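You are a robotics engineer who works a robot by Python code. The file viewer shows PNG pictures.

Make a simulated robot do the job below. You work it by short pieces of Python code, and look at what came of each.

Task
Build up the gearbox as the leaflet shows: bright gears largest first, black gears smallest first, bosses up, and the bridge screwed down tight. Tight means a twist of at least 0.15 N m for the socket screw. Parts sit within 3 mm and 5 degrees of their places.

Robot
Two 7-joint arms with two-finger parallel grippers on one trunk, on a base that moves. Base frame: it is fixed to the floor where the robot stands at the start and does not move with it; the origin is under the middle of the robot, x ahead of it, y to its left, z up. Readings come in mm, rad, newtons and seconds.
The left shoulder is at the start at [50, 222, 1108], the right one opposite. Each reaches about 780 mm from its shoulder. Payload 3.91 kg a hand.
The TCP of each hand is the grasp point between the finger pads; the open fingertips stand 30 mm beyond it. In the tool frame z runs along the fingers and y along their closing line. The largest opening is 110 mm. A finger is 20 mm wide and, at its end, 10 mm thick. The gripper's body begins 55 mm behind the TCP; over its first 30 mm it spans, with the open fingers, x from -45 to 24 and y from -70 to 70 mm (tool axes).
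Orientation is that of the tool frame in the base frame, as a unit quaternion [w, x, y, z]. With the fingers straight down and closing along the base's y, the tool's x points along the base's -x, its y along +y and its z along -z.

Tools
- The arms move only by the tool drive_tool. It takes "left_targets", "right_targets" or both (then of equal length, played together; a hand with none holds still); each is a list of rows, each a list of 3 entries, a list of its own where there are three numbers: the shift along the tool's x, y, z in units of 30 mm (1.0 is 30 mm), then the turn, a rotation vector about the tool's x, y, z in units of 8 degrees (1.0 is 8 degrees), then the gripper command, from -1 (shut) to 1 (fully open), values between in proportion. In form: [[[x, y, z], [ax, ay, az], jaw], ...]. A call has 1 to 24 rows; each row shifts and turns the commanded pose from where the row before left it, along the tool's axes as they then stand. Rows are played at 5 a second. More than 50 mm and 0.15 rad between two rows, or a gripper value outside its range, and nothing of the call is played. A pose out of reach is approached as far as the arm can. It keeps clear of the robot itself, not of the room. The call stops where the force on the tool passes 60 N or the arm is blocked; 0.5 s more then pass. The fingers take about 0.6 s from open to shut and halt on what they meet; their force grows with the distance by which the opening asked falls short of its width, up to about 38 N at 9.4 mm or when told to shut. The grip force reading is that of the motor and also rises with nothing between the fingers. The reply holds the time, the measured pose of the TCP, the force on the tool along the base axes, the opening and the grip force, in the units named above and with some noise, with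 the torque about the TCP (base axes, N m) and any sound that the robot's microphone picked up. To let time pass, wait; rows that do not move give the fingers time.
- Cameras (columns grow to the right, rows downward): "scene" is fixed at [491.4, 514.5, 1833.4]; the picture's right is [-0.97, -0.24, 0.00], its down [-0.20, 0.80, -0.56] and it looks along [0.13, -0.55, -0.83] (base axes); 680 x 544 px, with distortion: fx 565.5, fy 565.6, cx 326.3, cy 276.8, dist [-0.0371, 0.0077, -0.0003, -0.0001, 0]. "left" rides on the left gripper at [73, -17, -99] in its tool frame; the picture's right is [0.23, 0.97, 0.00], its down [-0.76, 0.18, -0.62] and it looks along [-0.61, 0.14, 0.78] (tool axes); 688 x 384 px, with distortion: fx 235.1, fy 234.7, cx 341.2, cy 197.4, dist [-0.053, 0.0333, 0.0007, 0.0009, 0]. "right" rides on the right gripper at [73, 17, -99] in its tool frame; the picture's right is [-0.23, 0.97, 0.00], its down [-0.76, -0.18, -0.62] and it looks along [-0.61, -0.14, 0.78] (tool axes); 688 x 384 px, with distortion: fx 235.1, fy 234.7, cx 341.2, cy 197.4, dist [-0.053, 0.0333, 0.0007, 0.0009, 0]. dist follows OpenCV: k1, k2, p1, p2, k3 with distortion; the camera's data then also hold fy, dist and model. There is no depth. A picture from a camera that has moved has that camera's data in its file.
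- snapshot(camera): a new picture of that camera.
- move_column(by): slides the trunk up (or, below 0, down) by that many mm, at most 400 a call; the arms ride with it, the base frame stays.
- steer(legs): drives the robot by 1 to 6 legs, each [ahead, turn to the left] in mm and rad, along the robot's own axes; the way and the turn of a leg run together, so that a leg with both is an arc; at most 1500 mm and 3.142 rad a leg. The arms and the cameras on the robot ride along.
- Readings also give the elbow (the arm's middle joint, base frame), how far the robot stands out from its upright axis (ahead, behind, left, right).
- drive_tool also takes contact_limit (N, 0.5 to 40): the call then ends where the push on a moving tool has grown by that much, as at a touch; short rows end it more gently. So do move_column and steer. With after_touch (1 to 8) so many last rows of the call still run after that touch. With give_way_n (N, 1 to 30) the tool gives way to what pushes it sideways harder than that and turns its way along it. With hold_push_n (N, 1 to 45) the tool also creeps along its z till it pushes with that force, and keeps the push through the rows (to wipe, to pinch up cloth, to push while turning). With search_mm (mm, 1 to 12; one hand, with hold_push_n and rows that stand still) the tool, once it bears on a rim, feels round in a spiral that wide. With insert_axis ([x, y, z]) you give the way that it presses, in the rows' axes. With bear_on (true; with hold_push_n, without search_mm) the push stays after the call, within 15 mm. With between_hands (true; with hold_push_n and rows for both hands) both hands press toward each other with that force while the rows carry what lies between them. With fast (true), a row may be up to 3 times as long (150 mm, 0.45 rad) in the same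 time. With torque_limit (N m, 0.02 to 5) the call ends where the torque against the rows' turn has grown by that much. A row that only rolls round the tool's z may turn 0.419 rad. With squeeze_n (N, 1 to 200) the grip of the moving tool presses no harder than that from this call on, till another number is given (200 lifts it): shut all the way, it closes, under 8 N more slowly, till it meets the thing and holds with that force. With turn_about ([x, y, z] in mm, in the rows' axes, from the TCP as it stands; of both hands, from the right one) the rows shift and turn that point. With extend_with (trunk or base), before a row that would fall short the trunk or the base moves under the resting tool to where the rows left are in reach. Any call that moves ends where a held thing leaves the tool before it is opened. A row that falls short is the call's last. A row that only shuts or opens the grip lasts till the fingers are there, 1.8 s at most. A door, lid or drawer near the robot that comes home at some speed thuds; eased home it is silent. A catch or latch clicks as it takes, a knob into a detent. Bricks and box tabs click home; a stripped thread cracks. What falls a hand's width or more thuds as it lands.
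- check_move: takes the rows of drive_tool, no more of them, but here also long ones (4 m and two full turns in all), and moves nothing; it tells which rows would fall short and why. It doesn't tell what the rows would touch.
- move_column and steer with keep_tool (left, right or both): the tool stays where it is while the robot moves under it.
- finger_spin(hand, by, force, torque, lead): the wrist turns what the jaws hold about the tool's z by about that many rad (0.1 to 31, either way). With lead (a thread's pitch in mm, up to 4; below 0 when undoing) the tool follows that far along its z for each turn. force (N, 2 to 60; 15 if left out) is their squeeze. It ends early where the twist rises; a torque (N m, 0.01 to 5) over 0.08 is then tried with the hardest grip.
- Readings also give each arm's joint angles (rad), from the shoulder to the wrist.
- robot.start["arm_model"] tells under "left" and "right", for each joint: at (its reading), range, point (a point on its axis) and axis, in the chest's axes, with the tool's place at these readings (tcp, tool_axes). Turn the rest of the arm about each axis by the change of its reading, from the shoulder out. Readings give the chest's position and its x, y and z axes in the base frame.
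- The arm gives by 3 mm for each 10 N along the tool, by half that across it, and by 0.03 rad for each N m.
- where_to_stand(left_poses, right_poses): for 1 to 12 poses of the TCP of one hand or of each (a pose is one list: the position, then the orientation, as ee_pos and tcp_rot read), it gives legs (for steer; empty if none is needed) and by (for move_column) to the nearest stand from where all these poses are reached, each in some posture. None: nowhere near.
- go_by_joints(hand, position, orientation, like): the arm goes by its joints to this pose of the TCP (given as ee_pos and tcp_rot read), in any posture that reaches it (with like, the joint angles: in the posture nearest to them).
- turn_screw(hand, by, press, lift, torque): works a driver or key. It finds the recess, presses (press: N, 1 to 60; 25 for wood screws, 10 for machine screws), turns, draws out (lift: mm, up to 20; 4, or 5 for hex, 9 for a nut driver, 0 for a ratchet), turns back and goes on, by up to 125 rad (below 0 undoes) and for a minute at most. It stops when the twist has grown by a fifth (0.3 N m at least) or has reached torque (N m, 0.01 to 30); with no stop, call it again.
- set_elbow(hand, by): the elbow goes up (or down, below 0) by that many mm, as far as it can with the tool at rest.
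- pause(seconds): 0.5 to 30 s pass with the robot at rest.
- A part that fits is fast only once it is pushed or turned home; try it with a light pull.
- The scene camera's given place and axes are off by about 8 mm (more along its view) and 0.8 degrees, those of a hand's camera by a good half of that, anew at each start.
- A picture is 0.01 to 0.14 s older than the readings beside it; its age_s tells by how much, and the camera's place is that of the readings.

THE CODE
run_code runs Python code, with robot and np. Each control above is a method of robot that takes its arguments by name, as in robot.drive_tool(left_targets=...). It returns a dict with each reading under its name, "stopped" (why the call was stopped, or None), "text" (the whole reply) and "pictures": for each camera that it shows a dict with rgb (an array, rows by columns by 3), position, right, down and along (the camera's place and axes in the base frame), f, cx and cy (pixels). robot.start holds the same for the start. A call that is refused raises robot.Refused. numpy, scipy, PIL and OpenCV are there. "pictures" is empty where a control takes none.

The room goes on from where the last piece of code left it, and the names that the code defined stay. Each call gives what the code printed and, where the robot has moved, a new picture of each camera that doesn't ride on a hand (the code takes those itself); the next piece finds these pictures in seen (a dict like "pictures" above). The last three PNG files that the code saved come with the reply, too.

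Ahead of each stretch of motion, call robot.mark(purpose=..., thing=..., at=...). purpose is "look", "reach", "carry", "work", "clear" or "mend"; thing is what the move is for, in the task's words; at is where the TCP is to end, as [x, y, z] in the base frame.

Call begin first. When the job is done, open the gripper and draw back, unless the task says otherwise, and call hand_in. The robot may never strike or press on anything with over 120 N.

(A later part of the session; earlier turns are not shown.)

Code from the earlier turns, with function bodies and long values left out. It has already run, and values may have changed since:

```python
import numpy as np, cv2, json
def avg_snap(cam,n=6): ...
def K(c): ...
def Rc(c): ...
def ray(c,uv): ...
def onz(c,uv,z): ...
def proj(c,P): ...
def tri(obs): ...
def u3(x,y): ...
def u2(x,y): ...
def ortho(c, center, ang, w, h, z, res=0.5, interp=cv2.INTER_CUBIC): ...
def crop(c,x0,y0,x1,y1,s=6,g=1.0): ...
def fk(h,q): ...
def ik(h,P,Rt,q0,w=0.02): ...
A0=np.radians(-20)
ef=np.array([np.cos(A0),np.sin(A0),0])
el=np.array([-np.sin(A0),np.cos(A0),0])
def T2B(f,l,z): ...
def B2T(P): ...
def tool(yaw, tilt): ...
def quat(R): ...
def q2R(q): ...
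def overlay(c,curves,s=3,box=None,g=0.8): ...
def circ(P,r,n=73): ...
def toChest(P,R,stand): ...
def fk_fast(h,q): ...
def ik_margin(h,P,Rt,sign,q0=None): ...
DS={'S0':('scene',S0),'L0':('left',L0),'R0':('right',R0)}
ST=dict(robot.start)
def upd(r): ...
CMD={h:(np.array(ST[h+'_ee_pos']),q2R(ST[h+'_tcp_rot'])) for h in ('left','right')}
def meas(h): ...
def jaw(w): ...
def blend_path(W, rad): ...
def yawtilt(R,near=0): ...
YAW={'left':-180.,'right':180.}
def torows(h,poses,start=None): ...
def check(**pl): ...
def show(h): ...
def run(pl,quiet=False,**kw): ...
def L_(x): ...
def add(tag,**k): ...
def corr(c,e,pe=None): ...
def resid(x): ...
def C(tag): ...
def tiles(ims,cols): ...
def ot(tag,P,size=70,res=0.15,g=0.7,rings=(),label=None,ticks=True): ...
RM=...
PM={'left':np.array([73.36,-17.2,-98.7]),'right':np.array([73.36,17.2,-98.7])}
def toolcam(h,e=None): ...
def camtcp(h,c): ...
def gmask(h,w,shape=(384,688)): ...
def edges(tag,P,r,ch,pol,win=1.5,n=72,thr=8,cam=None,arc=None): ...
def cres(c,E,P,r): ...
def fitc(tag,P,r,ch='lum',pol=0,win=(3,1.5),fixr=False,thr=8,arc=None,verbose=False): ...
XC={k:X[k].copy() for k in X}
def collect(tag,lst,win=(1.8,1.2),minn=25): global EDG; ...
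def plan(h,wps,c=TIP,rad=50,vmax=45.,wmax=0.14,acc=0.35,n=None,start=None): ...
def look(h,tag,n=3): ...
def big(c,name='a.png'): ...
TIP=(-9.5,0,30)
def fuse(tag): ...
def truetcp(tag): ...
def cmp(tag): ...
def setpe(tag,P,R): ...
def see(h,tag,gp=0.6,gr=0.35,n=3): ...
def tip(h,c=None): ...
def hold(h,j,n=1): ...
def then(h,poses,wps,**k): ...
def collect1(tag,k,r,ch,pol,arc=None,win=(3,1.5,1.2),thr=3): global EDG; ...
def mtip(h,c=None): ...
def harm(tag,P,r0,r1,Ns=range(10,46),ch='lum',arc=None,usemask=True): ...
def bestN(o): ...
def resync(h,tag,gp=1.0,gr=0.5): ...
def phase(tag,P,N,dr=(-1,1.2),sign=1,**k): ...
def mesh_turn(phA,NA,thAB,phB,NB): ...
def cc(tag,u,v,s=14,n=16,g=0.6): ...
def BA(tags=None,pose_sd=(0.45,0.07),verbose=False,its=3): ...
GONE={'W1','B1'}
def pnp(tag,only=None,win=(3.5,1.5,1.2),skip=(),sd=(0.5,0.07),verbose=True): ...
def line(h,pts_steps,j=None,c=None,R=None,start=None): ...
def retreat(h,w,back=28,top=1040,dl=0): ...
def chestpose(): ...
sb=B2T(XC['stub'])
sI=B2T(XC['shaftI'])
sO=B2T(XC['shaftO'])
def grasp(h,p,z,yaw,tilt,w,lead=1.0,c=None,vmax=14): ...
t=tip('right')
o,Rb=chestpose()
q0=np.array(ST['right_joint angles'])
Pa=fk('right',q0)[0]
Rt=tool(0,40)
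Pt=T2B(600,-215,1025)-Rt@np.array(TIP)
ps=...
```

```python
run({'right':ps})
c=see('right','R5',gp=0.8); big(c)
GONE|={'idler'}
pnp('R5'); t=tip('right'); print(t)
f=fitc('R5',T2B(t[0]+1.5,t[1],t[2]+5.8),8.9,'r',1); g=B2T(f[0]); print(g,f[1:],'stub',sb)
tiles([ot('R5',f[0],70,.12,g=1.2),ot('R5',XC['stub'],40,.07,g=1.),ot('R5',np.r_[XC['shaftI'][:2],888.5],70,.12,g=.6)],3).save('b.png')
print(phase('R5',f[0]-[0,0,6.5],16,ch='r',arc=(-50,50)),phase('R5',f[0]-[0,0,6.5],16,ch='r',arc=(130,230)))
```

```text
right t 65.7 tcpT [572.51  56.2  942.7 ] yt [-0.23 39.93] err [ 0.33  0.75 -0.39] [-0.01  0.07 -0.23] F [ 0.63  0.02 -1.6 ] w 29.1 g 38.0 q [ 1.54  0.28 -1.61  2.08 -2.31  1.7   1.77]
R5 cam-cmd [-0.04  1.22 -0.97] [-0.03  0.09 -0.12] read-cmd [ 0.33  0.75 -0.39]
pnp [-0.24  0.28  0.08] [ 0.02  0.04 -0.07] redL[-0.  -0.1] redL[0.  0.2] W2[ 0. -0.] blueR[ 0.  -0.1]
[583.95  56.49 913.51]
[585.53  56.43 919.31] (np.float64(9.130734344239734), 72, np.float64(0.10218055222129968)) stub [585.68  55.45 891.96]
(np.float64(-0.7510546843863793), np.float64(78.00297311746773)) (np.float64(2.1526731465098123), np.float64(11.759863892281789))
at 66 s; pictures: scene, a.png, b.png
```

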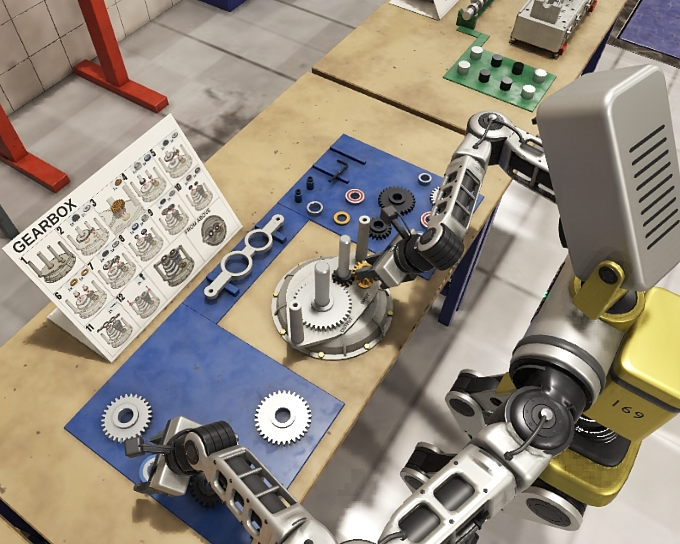

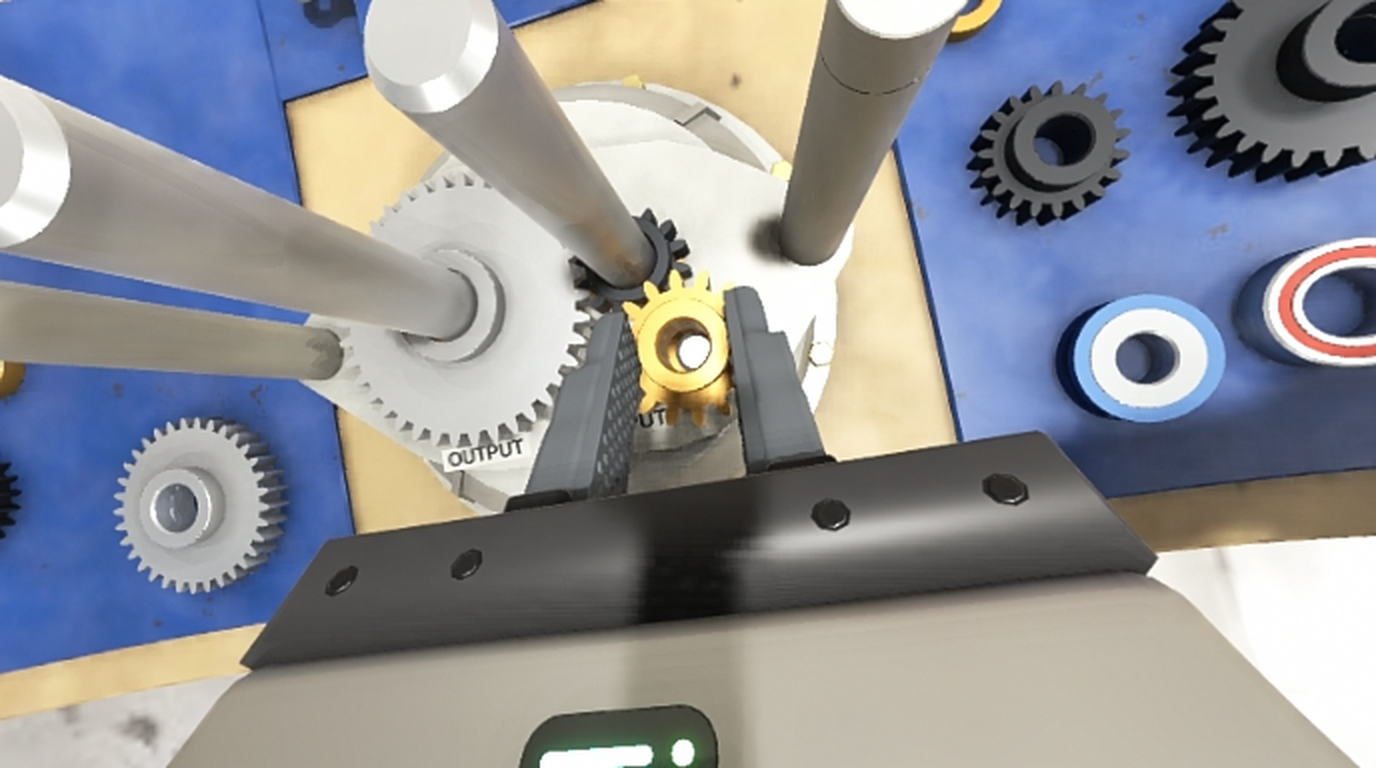

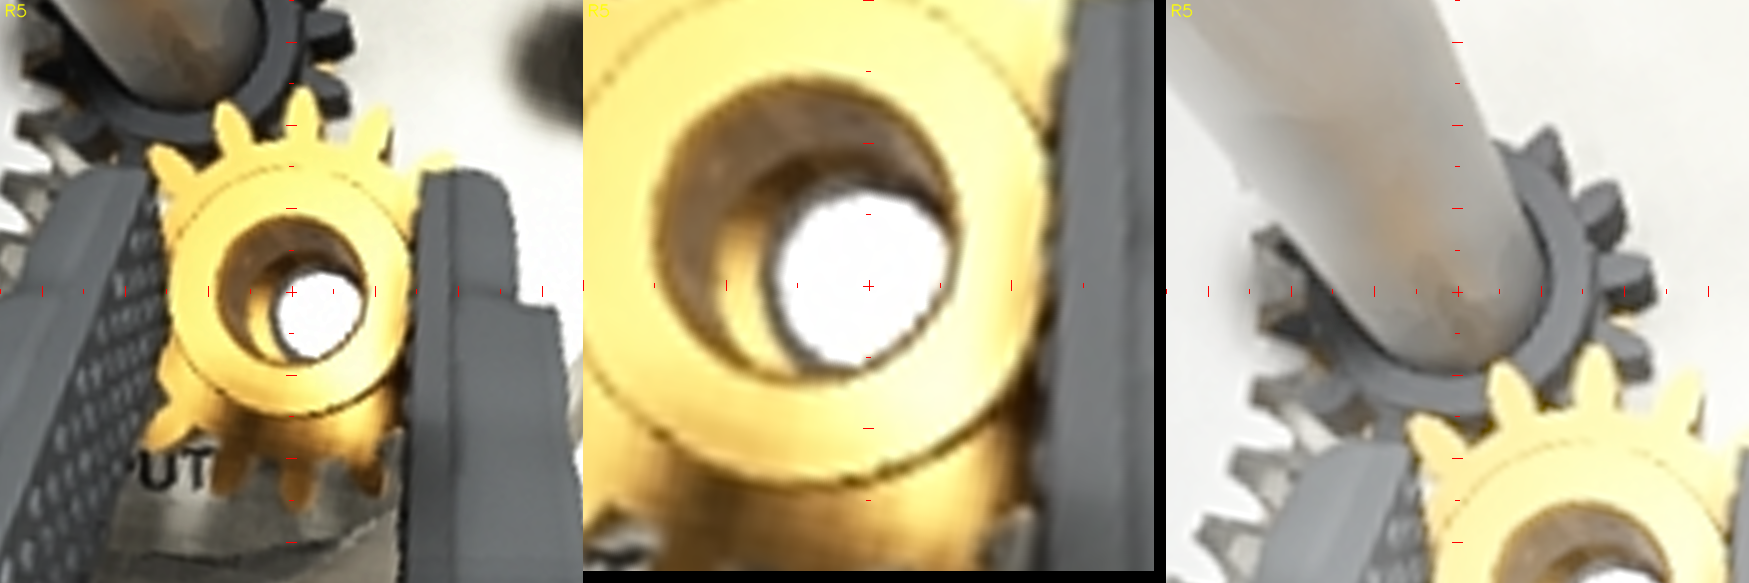

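```python
x,y=t[0]+0.55,t[1]-0.95
ps=line('right',[([x,y,t[2]-2],4),([x,y,886.8],1.8)],R=tool(-1.7,40)); print(len(ps))
r=run({'right':ps},contact_limit=7)
print(mtip('right'),r['right_torque'])
c=see('right','R6',gp=0.5); crop(c,200,60,480,290,5).save('a.png')
```

```text
15
right t 69.0 tcpT [573.62  54.9  916.7 ] yt [-1.29 39.73] err [ 1.12 -1.    0.81] [0.1  0.27 0.41] F [-1.41  3.   -1.6 ] w 29.1 g 37.9 q [ 1.49  0.27 -1.66  2.06 -2.37  1.68  1.8 ]
[585.48  54.68 887.56] [0.12, 0.02, 0.06]
R6 cam-cmd [ 0.03 -1.74  0.94] [0.03 0.14 0.44] read-cmd [ 1.12 -1.    0.81]
at 69 s; pictures: scene, a.png
```

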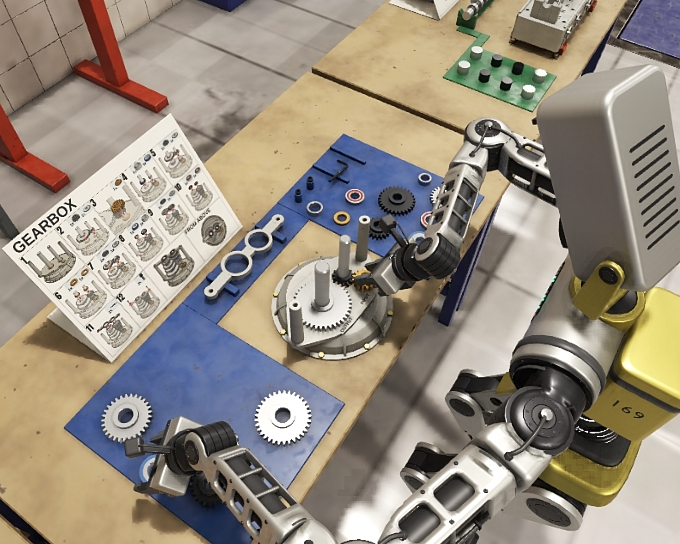

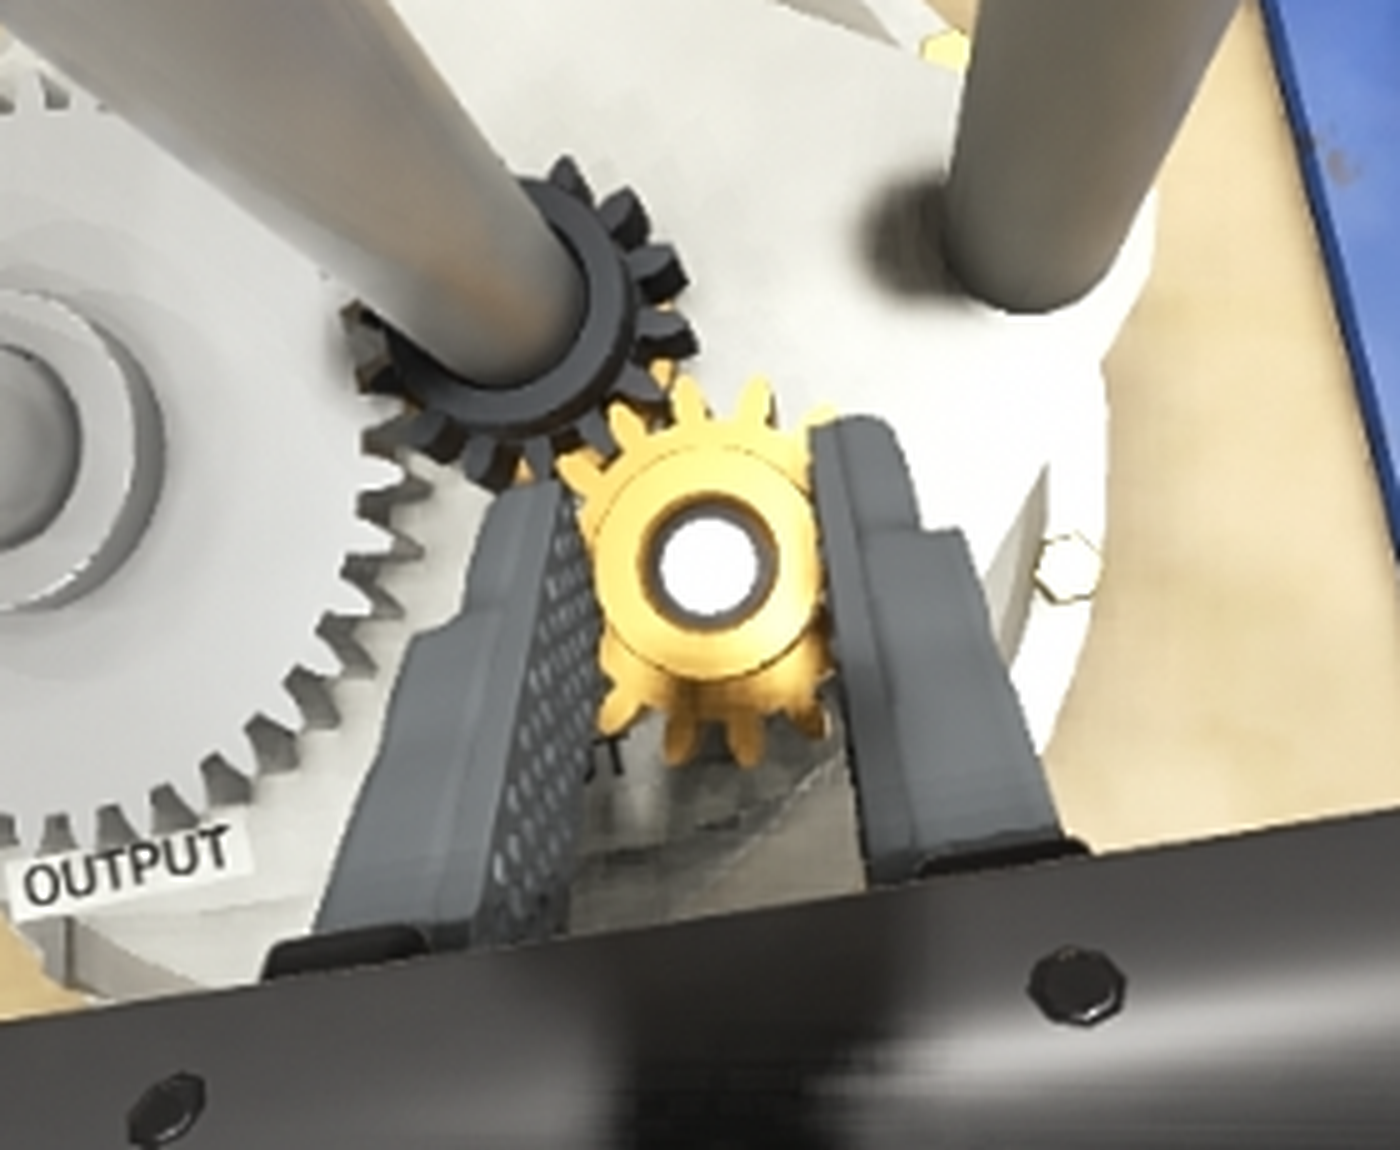

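```python
pnp('L15',skip=('washL',))
f=fitc('L15',XC['blueL'],22.1,'r',-1); pb=B2T(f[0]); print(pb,f[1:])
ps_=B2T(XC['sleeveB'])
robot.mark(purpose='clear',thing='brass gear',at=L_(T2B(550,40,970)))
run({'right':hold('right',jaw(43))},quiet=True)
t=tip('right')
pr=plan('right',[[t[0]-22,t[1],t[2]+45,0,40,jaw(43)],[566,-60,945,0,40,jaw(50)],[ps_[0]-1,ps_[1],915,0,40,jaw(50)],[ps_[0]-1,ps_[1],858,0,40,jaw(50)]],TIP,rad=[25,40,35])
a=np.radians(25)
pl=plan('left',[[pb[0]-np.cos(a),pb[1]-np.sin(a),825.5,25,40,jaw(72)]],TIP,vmax=10); pl+=[pl[-1][:2]+(-1.,25)]
check(right=pr)
robot.mark(purpose='reach',thing='large blue collar (left hand), small sleeve (right hand)',at=L_(pl[-1][0]))
run({'left':pl,'right':pr})
c=see('left','L16',gp=0.5); c2=see('right','R7',gp=0.8); print(tip('left'))
tiles([crop(c,200,60,480,290,3),crop(c2,200,60,480,290,3)],2).save('a.png')
```

```text
pnp [0.65 0.07 0.08] [-0.06 -0.03 -0.1 ] W3[0.  0.1] blueL[-0.1 -0.1]
[687.61 578.09 838.1 ] (np.float64(21.87339968060485), 72, np.float64(0.09604879426222553))
every row is in reach
left t 72.8 tcpT [676.76 572.06 857.7 ] yt [24.87 40.18] err [ 0.94 -0.53  3.11] [ 0.34 -0.04 -0.13] F [-0.8  -0.72  2.7 ] w 51.5 g 37.9 q [ 1.58  1.32 -1.95  1.55 -2.2   0.73  1.04]
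right t 72.8 tcpT [ 624.66 -316.33  886.1 ] yt [ 0.23 39.96] err [-0.13 -1.03 -0.99] [0.21 0.04 0.23] F [ 0.08  0.67 -0.5 ] w 50.3 g 0.1 q [ 1.36  1.45 -1.62  2.03 -2.23  0.81  0.85]
L16 cam-cmd [1.23 0.82 1.45] [ 0.35  0.11 -0.1 ] read-cmd [ 0.94 -0.53  3.11]
R7 cam-cmd [-1.25 -1.51 -0.53] [0.08 0.06 0.22] read-cmd [-0.13 -1.03 -0.99]
[687.24 577.8  826.65]
at 73 s; pictures: scene, a.png
```

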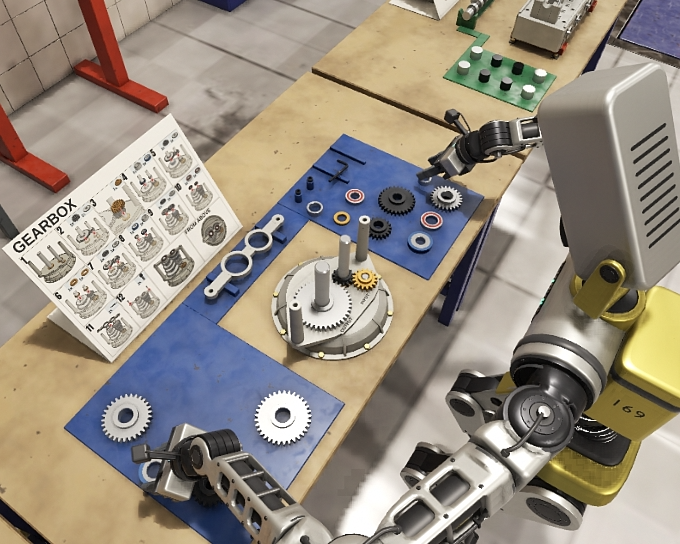

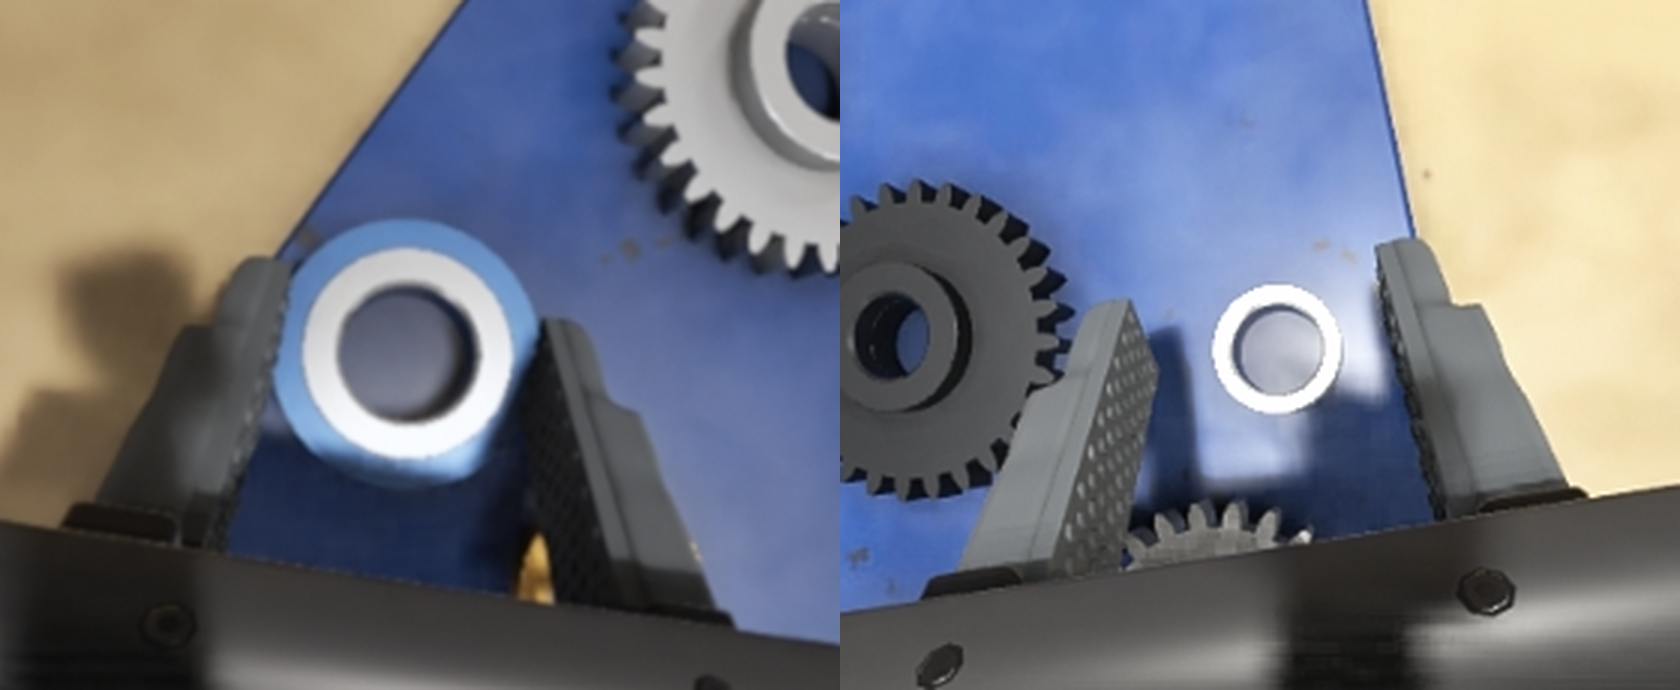

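```python
OBS={'postL':[623.9,239.3,11,991.2],'postR':[626.9,2.3,11,991.2],'shaftO':[625.1,153.3,13.6,1007.2],'shaftI':[626.1,75.2,10.7,1007.2],'base':[625.5,132,128,871],'W1':[625.1,153.3,60,888.5],'idler':[586,55.4,27,896]}
def grip_pts(h,w):
    o=[]
    for s in (1,-1):
        for z in np.arange(-55,31,8.5):
            for x in (-10,10):
                for y in ((0,10) if z>9 else (0,17)): o.append((x*(1 if z>9 else 1.3),s*(w/2+y),z))
    yy=max(58,min(70,w/2+18))
    for y in np.linspace(-yy,yy,15):
        for x in (-45,-10,24):
            for z in (-55,-70,-85): o.append((x,y,z))
    for y in (-25,0,25):
        for x in (-65,30): o.append((x,y,-110))
    cy=PM[h]+np.array([8,0,-10])
    for d in np.array(np.meshgrid([-18,18],[-18,18],[-18,18])).reshape(3,-1).T: o.append(cy+RM[h]@d*0.85)
    return np.array(o,float)
def clear(h,ps,part=None,skip=(),w=None,start=None,c=None):
    """least distance from hand (and held part: r, bottom over tip) to the listed upright cylinders"""
    best={}; prev=start or CMD[h]; c=np.array(TIP if c is None else c,float)
    for k,p in enumerate(ps):
        wk=w if (w and p[2]<-0.99) else (p[2]+1)*55; G=grip_pts(h,wk)
        for s in (0.33,0.66,1):
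            P=prev[0]+(p[0]-prev[0])*s; Q=P+G@p[1].T; Q=np.c_[Q@ef,Q@el,Q[:,2]]; t=B2T(P+p[1]@c)
            for n,(f,l,r,z) in OBS.items():
                d=np.maximum(np.hypot(Q[:,0]-f,Q[:,1]-l)-r,Q[:,2]-z).min()
                if d<best.get(n,(1e9,))[0]: best[n]=(d,k)
                if part and n not in skip:
                    d=max(np.hypot(t[0]-f,t[1]-l)-r-part[0],t[2]+part[1]-z)
                    if d<best.get('part-'+n,(1e9,))[0]: best['part-'+n]=(d,k)
        prev=p
    print(h,len(ps),'rows; clearance',[(n,round(float(v[0]),1),v[1]) for n,v in sorted(best.items(),key=lambda a:a[1][0])[:4]])
def carry_plan(h,S,below,r,yaw=0,tilt=40,lead=1.0,c=None,vmax=45,acc=0.35):
    t=tip(h,c); y0,t0=yawtilt(CMD[h][1],YAW[h]); zt=1007+below+28
    lim=(239+11+r+75) if h=='left' else (2-11-r-75)
    l1=max(t[1]-0.3*(t[1]-S[1]),min(lim,t[1])) if h=='left' else min(t[1]-0.3*(t[1]-S[1]),max(lim,t[1]))
    fr=(t[1]-l1)/(t[1]-S[1]); x=S[0]-lead*np.cos(np.radians(yaw)); y=S[1]-lead*np.sin(np.radians(yaw))
    return plan(h,[[t[0],t[1],t[2]+60,y0,t0,-1],[t[0]+fr*(x-t[0]),l1,zt,(y0+yaw)/2,(t0+tilt)/2,-1],[x,y,zt,yaw,tilt,-1],[x,y,1007.2+7+below,yaw,tilt,-1]],TIP if c is None else c,rad=[25,65,16],vmax=vmax,acc=acc)
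def grasp_plan(h,p,z,yaw,tilt,w,lead=1.0,c=None,vmax=12):
    a=np.radians(yaw)
    ps=plan(h,[[p[0]-lead*np.cos(a),p[1]-lead*np.sin(a),z,yaw,tilt,jaw(w)]],TIP if c is None else c,vmax=vmax)
    return ps+[ps[-1],ps[-1][:2]+(-1.,ps[-1][3])]
CMD['left']=(CMD['left'][0]-[0,0,1.1],CMD['left'][1])
f=fitc('R7',XC['sleeveB'],16,'r',-1); ps_=B2T(f[0]); print(ps_,f[1:],tip('right'))
pl=carry_plan('left',sO,4.7,28); pr=grasp_plan('right',ps_,826,0,40,50)
clear('left',pl,(28,-4.7),w=52); check(left=pl)
robot.mark(purpose='carry',thing='large blue collar',at=L_(T2B(sO[0]-13,sO[1],929)))
run({'left':pl,'right':pr})
GONE|={'blueL','sleeveB'}
c=see('left','L17',gp=0.8); c2=see('right','R8',gp=0.5); print(tip('right'))
pnp('L17'); t=tip('left'); print(t)
f=fitc('L17',T2B(t[0]+1,t[1],t[2]+10.3),21.9,'r',-1); g=B2T(f[0]); print(g,f[1:],'shaft',sO)
tiles([crop(c,200,60,480,290,3),crop(c2,200,60,480,290,3)],2).save('a.png')
```

```text
[ 638.25 -315.43  837.78] (np.float64(16.00349666660923), 72, np.float64(0.10906288556514868)) [ 636.24 -316.27  857.39]
left 15 rows; clearance [('part-shaftO', 7.0, 14), ('shaftO', 12.4, 14), ('shaftI', 30.3, 14), ('part-postL', 38.3, 13)]
every row is in reach
left t 76.2 tcpT [ 611.64  154.51 1049.5 ] yt [ 0.04 39.88] err [-0.41  1.21  1.51] [0.02 0.12 0.04] F [-1.18  0.32 -1.5 ] w 51.5 g 38.3 q [ 1.98  0.63 -1.7   2.12 -1.92  1.45  1.52]
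right t 76.2 tcpT [ 626.48 -314.6   856.5 ] yt [ 0.04 39.88] err [1.24 0.83 1.41] [0.02 0.12 0.04] F [-0.52  0.56 -0.2 ] w 30.7 g 37.7 q [ 1.29  1.42 -1.64  2.   -2.33  0.76  0.93]
L17 cam-cmd [-0.15  1.18  0.44] [-0.01  0.07 -0.1 ] read-cmd [-0.41  1.21  1.51]
R8 cam-cmd [0.03 0.28 0.95] [ 0.06  0.13 -0.06] read-cmd [1.24 0.83 1.41]
[ 637.55 -315.15  826.58]
pnp [-0.32 -0.6  -0.44] [ 0.01  0.07 -0.14] postL[0.1 0.3] postR[ 0.1 -0.2] postL[-0.2 -0.5] postR[-0.1  0.2] shaftO[0.1 0.2] brL[-0.1  0. ] brR[0.1 0.2] redS[ 0.1 -0.3] redS[ 0.  -0.2] redL[-0.2 -0.2] redL[-0.2 -0. ] washR[ 0.1 -0. ] washL[0.1 0.3] sleeveA[-0.  0.] W2[ 0.1 -0. ] blueR[-0.2 -0.2]
[ 623.26  153.58 1019.21]
[ 624.9   153.33 1029.51] (np.float64(21.78664794218076), 66, np.float64(0.09980535943726297)) shaft [ 625.06  153.3  1007.22]
at 76 s; pictures: scene, a.png
```

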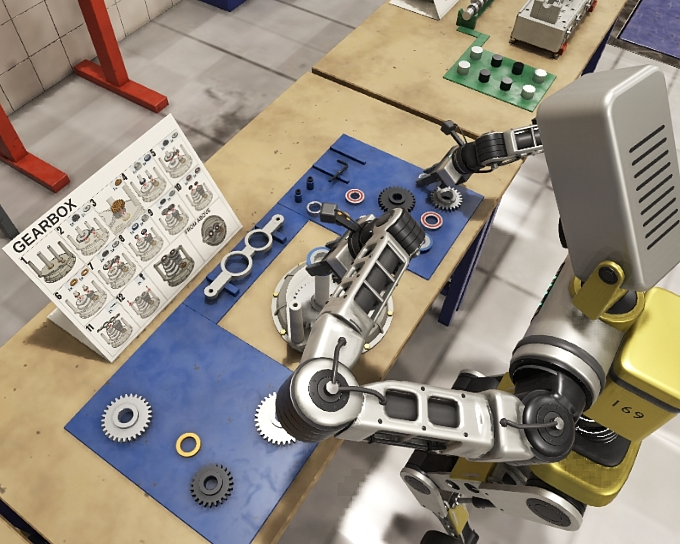

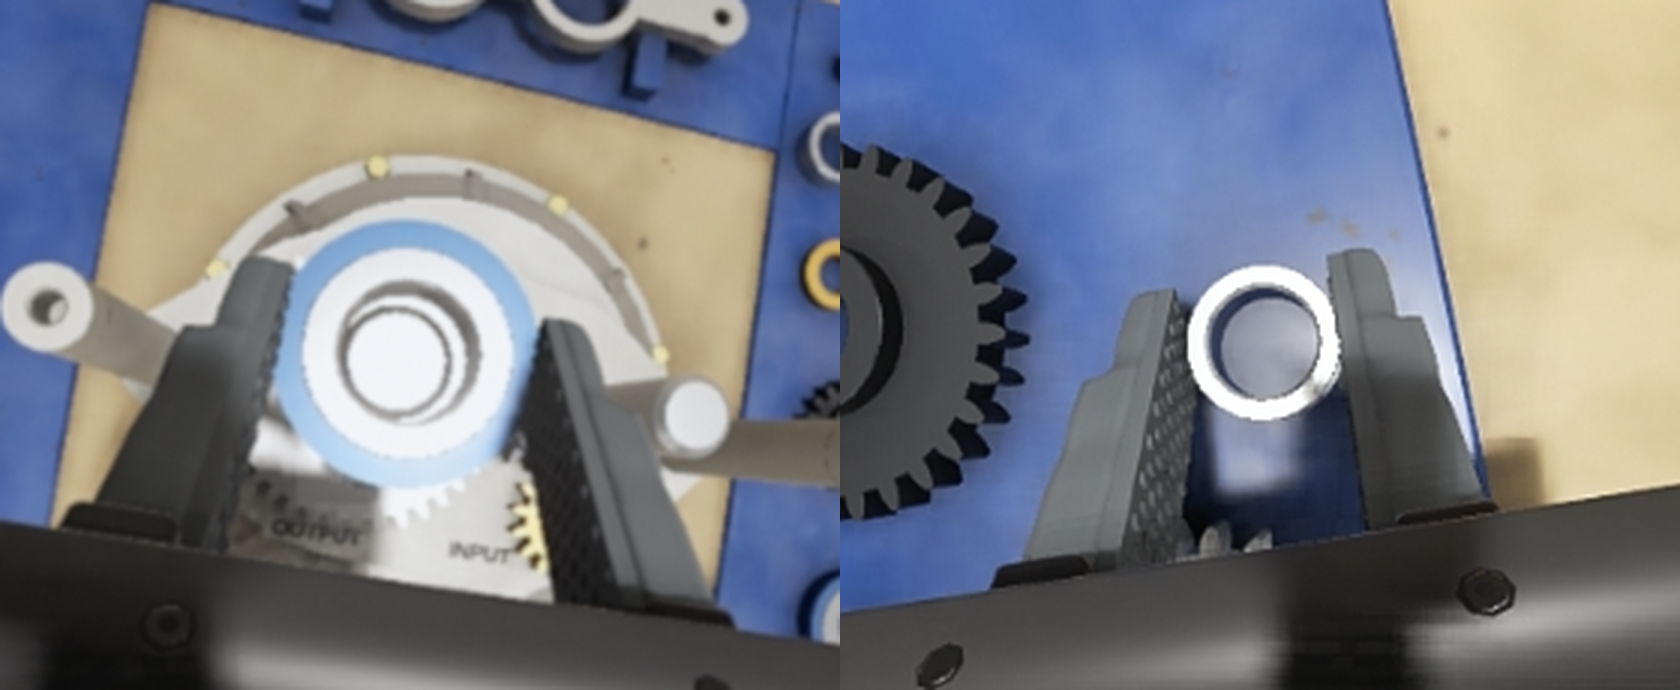

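```python
def insert(h,d,zseat,R=None,limit=7,slow=4,over=3.5,c=None,thread=15):
    t=tip(h,c); x,y=t[0]+d[0],t[1]+d[1]
    zs=zseat+slow; z1=max(t[2]-thread,zs)
    seg=[([x,y,t[2]-2.5],5),([x,y,z1],4.2)]
    if z1>zs+0.1: seg.append(([x,y,zs],18))
    seg.append(([x,y,zseat-over],1.8))
    ps=line(h,seg,R=R,c=c); assert len(ps)<=24,len(ps)
    ps+=[ps[-1]]*min(2,24-len(ps))
    r=run({h:ps},contact_limit=limit)
    print('tip',mtip(h,c),'wanted',round(zseat,1),'meanF',r.get(h+'_mean force'),'tq',r[h+'_torque']); return r
r=insert('left',(sO-g)[:2],899.7)
c=look('left','L18'); fuse('L18'); P,R=camtcp('left',c); print(B2T(P+R@np.array(TIP)))
crop(c,150,20,540,290,4).save('a.png')
```

```text
left t 82.5 tcpT [612.76 154.07 926.  ] yt [-0.04 40.  ] err [1.29 0.49 0.69] [ 0.19 -0.11  0.11] F [ 0.35 -0.09  0.7 ] w 51.5 g 37.8 q [ 1.74  0.6  -1.89  2.15 -2.3   1.35  1.72]
tip [624.77 154.15 896.91] wanted 899.7 meanF [-0.33, 0.45, 0.5] tq [0.07, -0.01, 0.04]
L18 cam-cmd [0.76 0.54 0.26] [ 0.24 -0.09 -0.01] read-cmd [1.29 0.49 0.69]
[624.5  154.18 896.7 ]
at 83 s; pictures: scene, a.png
```

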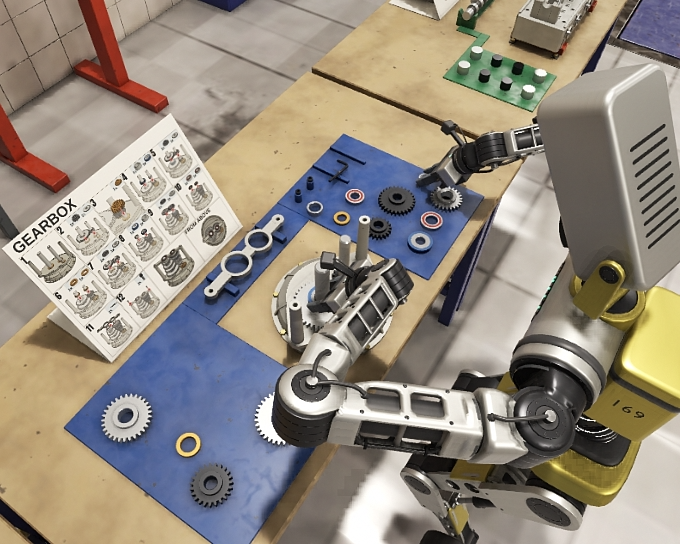

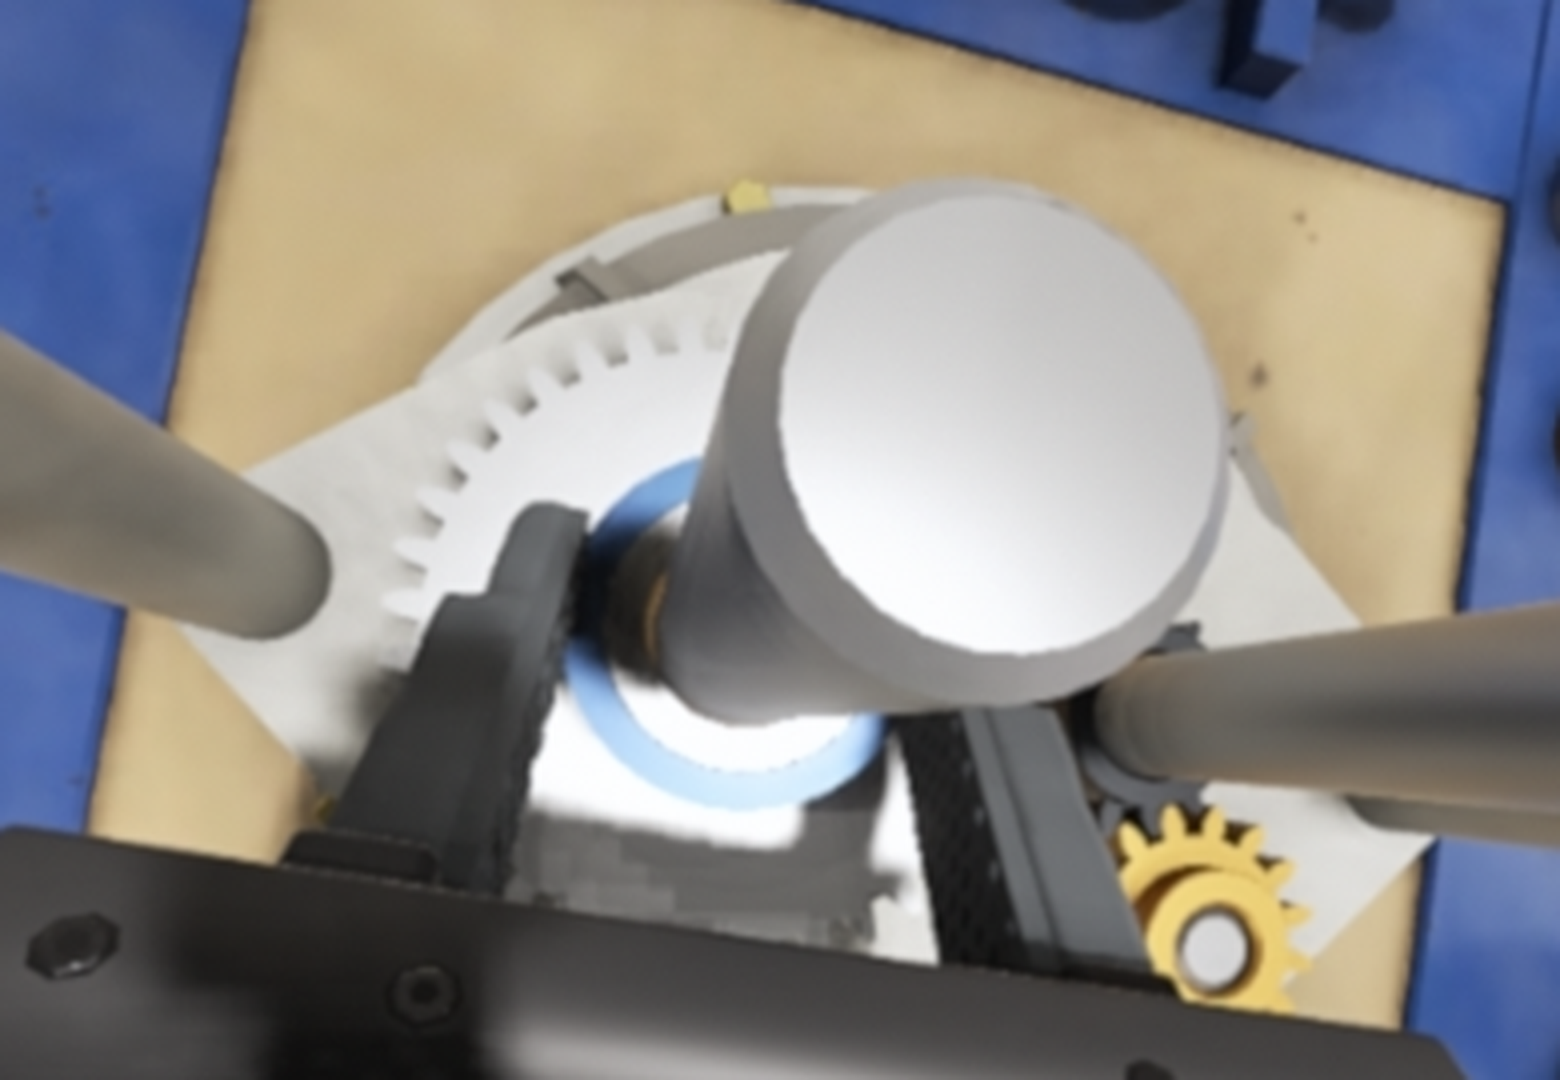

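```python
def release(h,w,thing):
    t=tip(h); robot.mark(purpose='clear',thing=thing,at=L_(T2B(t[0]-40,t[1],1060)))
    run({h:hold(h,jaw(w))},quiet=True)
def togo(h,w0,p,w1,z=860,yaw=0,tilt=40,lead=1.0,top=1035,c=None):
    t=tip(h,c); s=1 if h=='left' else -1; y0,t0=yawtilt(CMD[h][1],YAW[h]); b=26*t0/40.; a=np.radians(yaw)
    x,y=p[0]-lead*np.cos(a),p[1]-lead*np.sin(a); top=max(top,t[2]+32)
    lm=(min(p[1]-20,340) if h=='left' else max(p[1]+10,-90))
    fr=(lm-t[1])/(y-t[1])
    W=[[t[0]-b,t[1],min(t[2]+40,top-12),y0,t0,jaw(w0)],[t[0]-b-4,t[1]+s*8,top,y0,t0,jaw(w0)],[t[0]-b+(x-t[0]+b)*fr,lm,top-8,y0+(yaw-y0)*0.6,t0+(tilt-t0)*0.6,jaw(w1)],[x,y,z+65,yaw,tilt,jaw(w1)],[x,y,z,yaw,tilt,jaw(w1)]]
    return plan(h,W,TIP if c is None else c,rad=[20,45,60,35])
def hands_gap(pl,pr):
    n=max(len(pl),len(pr)); best=(1e9,0)
    ext=np.array([(0,0,z) for z in (-130,-160,-190)],float)
    for k in range(n):
        a=pl[min(k,len(pl)-1)]; b=pr[min(k,len(pr)-1)]
        A=a[0]+np.r_[grip_pts('left',70),ext]@a[1].T; B=b[0]+np.r_[grip_pts('right',70),ext]@b[1].T
        d=np.linalg.norm(A[:,None]-B[None],axis=2).min()
        if d<best[0]: best=(round(d),k)
    print('hands gap',best)
release('left',66,'large blue collar')
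OBS['blueL']=[625.1,153.3,28,908]
p=B2T(XC['W2'])
pl=togo('left',66,p,64); pr=carry_plan('right',sI,2.5,16)
clear('left',pl); clear('right',pr,(16,-2.5),w=31); hands_gap(pl,pr); check(left=pl,right=pr)
```

```text
left 13 rows; clearance [('blueL', 5.0, 0), ('W1', 10.1, 0), ('shaftO', 15.6, 3), ('shaftI', 17.9, 0)]
right 14 rows; clearance [('part-shaftI', 7.0, 13), ('shaftI', 9.2, 13), ('shaftO', 35.8, 13), ('postR', 36.0, 12)]
hands gap (206, 13)
Traceback (most recent call last):
  File "code54", line 25, in <module>
    clear('left',pl); clear('right',pr,(16,-2.5),w=31); hands_gap(pl,pr); check(left=pl,right=pr)
                                                                          ~~~~~^^^^^^^^^^^^^^^^^^
  File "code11", line 55, in check
    r=robot.check_move(**{h+'_targets':torows(h,p)[:24] for h,p in pl.items()}); print(r['text'])
Refused: give rows for one hand, or as many for the one as for the other
at 83 s; pictures: scene
```

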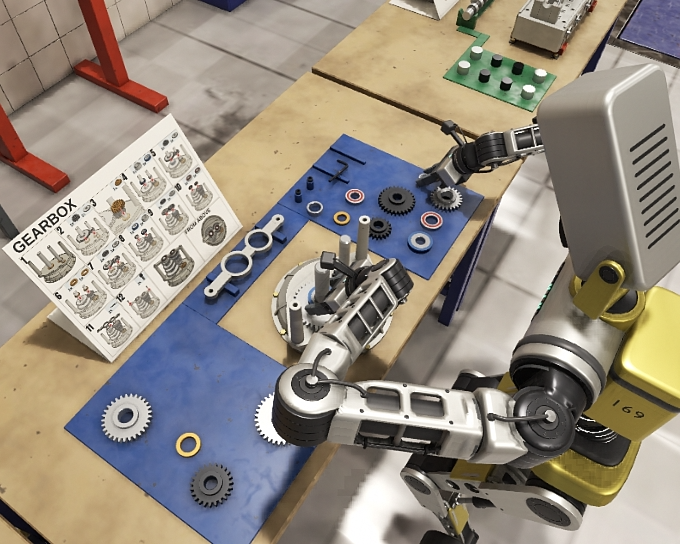

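```python
def check(**pl):
    n=max(len(p) for p in pl.values())
    r=robot.check_move(**{h+'_targets':torows(h,list(p)+[p[-1]]*(n-len(p)))[:24] for h,p in pl.items()}); print(r['text'])
    return 'every row is in reach' in r['text']
assert check(left=pl,right=pr)
robot.mark(purpose='carry',thing='small sleeve',at=L_(T2B(sI[0]-13,sI[1],925)))
run({'left':pl,'right':pr})
def hover(h,tag,S,dz,r,ch,pol,lead=1.0,skip=(),c=None,thr=8,win=(3.5,1.5,1.2)):
    cc_=see(h,tag,gp=0.8); pnp(tag,skip=skip); t=tip(h,c)
    f=fitc(tag,T2B(t[0]+lead,t[1],t[2]+dz),r,ch,pol,win=win,thr=thr); g=B2T(f[0])
    print('tip',t,'part',g,np.round(f[1:],2),'move',(S-g)[:2]); return (S-g)[:2],f[0]
c2=see('left','L19',gp=0.8)
d,G=hover('right','R9',sI,11.2,16,'r',-1)
big(DS['R9'][1]); tiles([ot('R9',G,50,.1,g=1.2),ot('R9',XC['shaftI'],50,.1,g=1.2),ot('L19',XC['W2'],130,.26)],3).save('b.png')
```

```text
every row is in reach
left t 86.4 tcpT [549.76 373.35 888.3 ] yt [ 0.21 39.81] err [ 0.51 -0.47 -0.79] [-0.19  0.19  0.21] F [-0.84 -0.62 -0.9 ] w 64.1 g 0.0 q [ 1.6   1.55 -1.92  2.39 -2.45  0.97  1.14]
right t 86.4 tcpT [ 612.44   75.42 1044.5 ] yt [-0.07 39.88] err [-0.64  0.18 -1.29] [ 0.05  0.12 -0.07] F [-0.36 -0.77 -0.9 ] w 30.7 g 38.3 q [ 1.8   0.22 -1.52  1.85 -2.02  1.64  1.61]
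L19 cam-cmd [-0.02  1.53 -2.11] [-0.18  0.09  0.22] read-cmd [ 0.51 -0.47 -0.79]
R9 cam-cmd [-1.95 -0.51 -1.46] [ 0.03  0.1  -0.06] read-cmd [-0.64  0.18 -1.29]
pnp [ 0.24  1.16 -0.36] [ 0.12 -0.06 -0.09] postL[0.1 0.2] postR[ 0.1 -0.1] postL[-0.1 -0.4] shaftI[-0.   0.2] brL[-0.3 -0.1] brR[-0.   0.3] redS[ 0. -0.] redS[-0.1  0.1] redL[-0.1 -0.2] redL[-0.1  0. ] washR[ 0.1 -0. ] washL[0.1 1. ] sleeveA[0. 0.] W2[ 0.5 -0.1] W3[-0.1  0.3] blueR[-0.1 -0.2]
tip [ 624.35   76.6  1015.28] part [ 624.26   76.4  1026.48] [15.6  28.    0.11] move [ 1.83 -1.17]
at 86 s; pictures: scene, a.png, b.png
```

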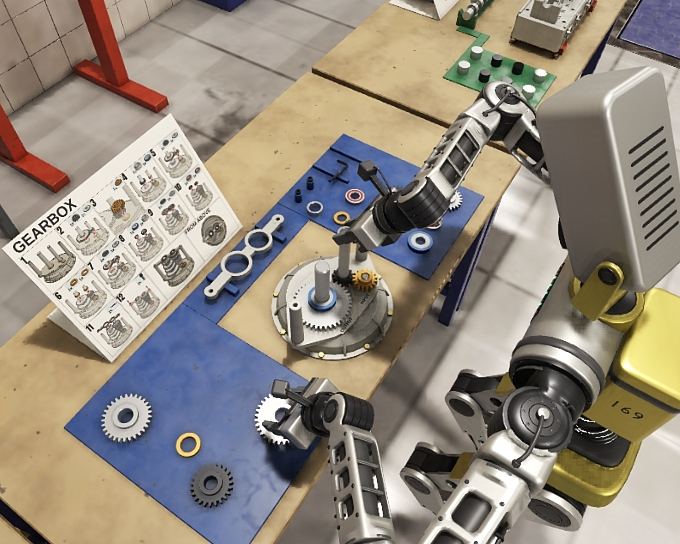

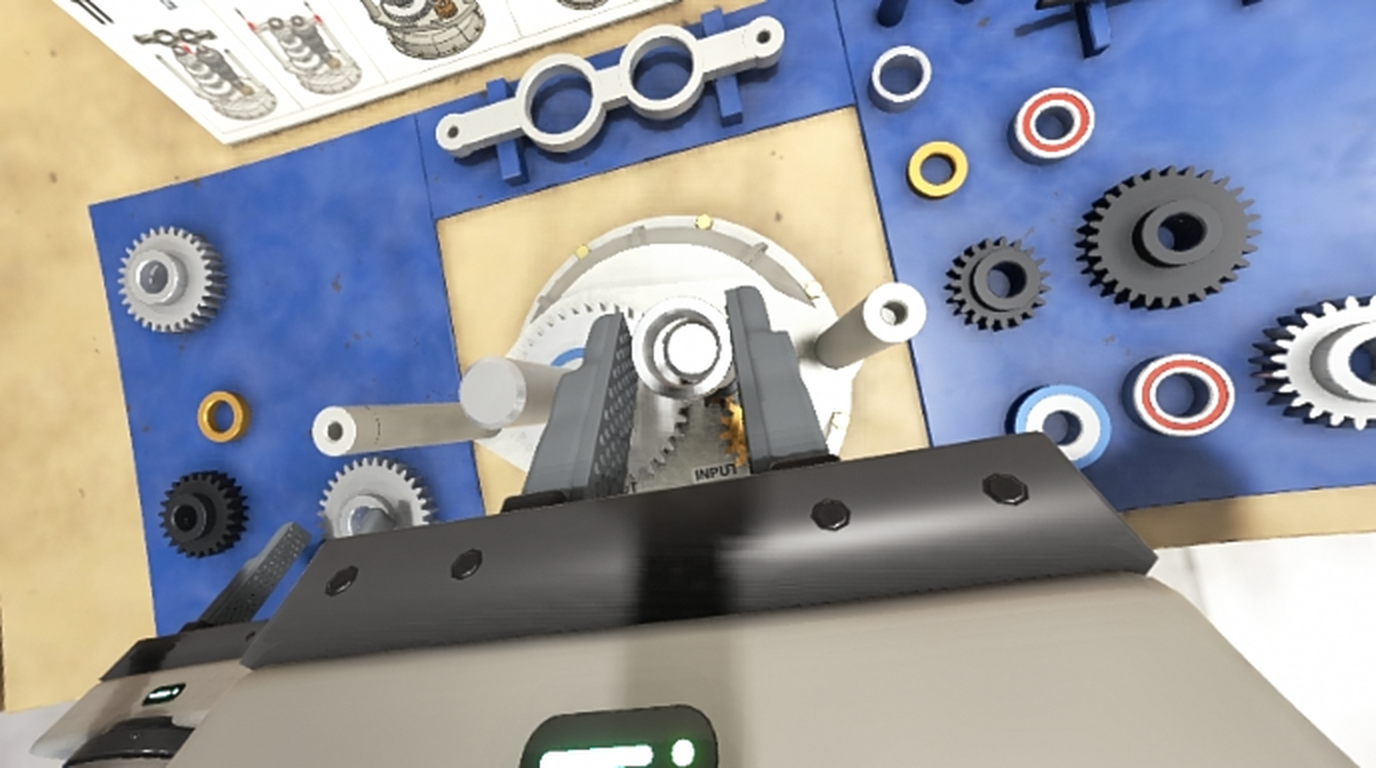

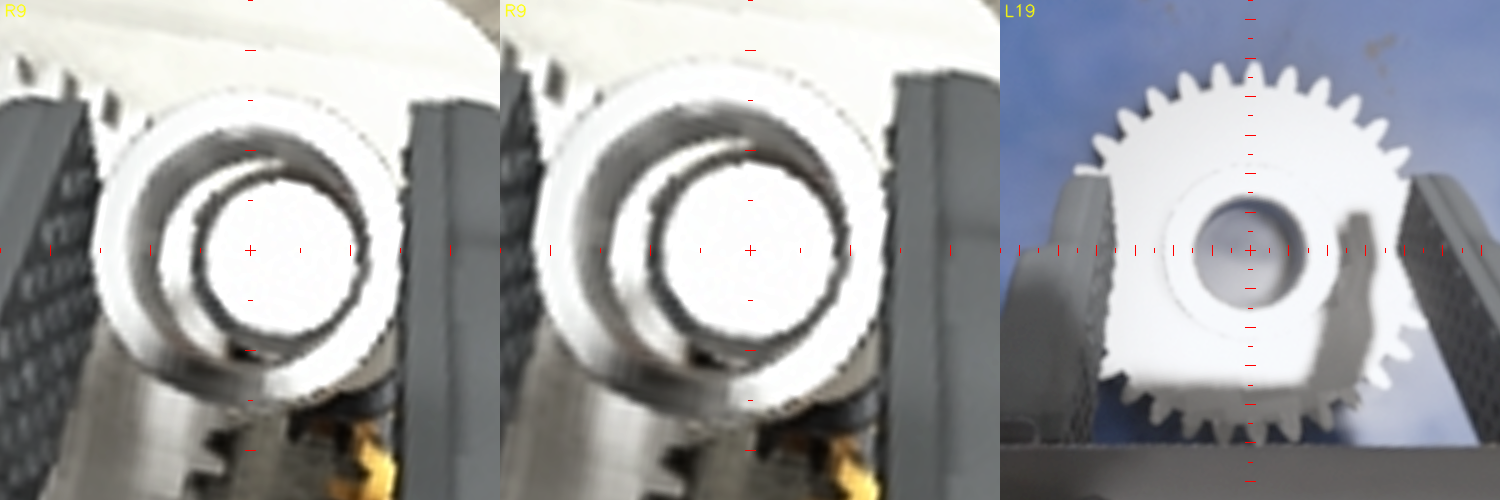

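```python
def inhand(tag,z,r,ch,pol,lead=1.0,c=None,thr=8):
    h=DS[tag][0]; P,R=truetcp(tag); t=P+R@np.array(TIP if c is None else c); a=np.radians(yawtilt(R)[0])+A0
    f=fitc(tag,np.r_[t[0]+lead*np.cos(a),t[1]+lead*np.sin(a),z],r,ch,pol,win=(3.5,1.5,1.2),thr=thr)
    print('in hand',B2T(f[0]-t),np.round(f[1:],2)); return R.T@(f[0]-P)
def frominhand(h,v): P,R=CMD[h]; return B2T(P+R@v)
v=inhand('R8',837.8,16,'r',-1); g2=frominhand('right',v); print(g2,B2T(G))
d=(sI-(g2+B2T(G))/2)[:2]; print(d)
r=insert('right',d,895.9)
c=look('right','R10'); fuse('R10'); P,R=camtcp('right',c); print(B2T(P+R@np.array(TIP)))
big(c)
```

```text
in hand [ 0.01 -0.04 11.22] [15.85 40.    0.1 ]
[ 624.35   76.53 1026.5 ] [ 624.26   76.4  1026.48]
[ 1.78 -1.23]
right t 92.7 tcpT [614.47  76.26 924.8 ] yt [-0.16 40.31] err [0.34 0.95 3.31] [-0.24 -0.33 -0.05] F [-3.49  0.54  3.7 ] w 30.7 g 37.9 q [ 1.61  0.21 -1.74  1.89 -2.29  1.51  1.75]
tip [626.64  76.18 895.78] wanted 895.9 meanF [-2.9, 1.3, 4.35] tq [0.05, 0.05, -0.01]
R10 cam-cmd [-0.37 -0.6   2.78] [-0.19 -0.33  0.11] read-cmd [0.34 0.95 3.31]
[626.28  75.43 895.51]
at 93 s; pictures: scene, a.png
```

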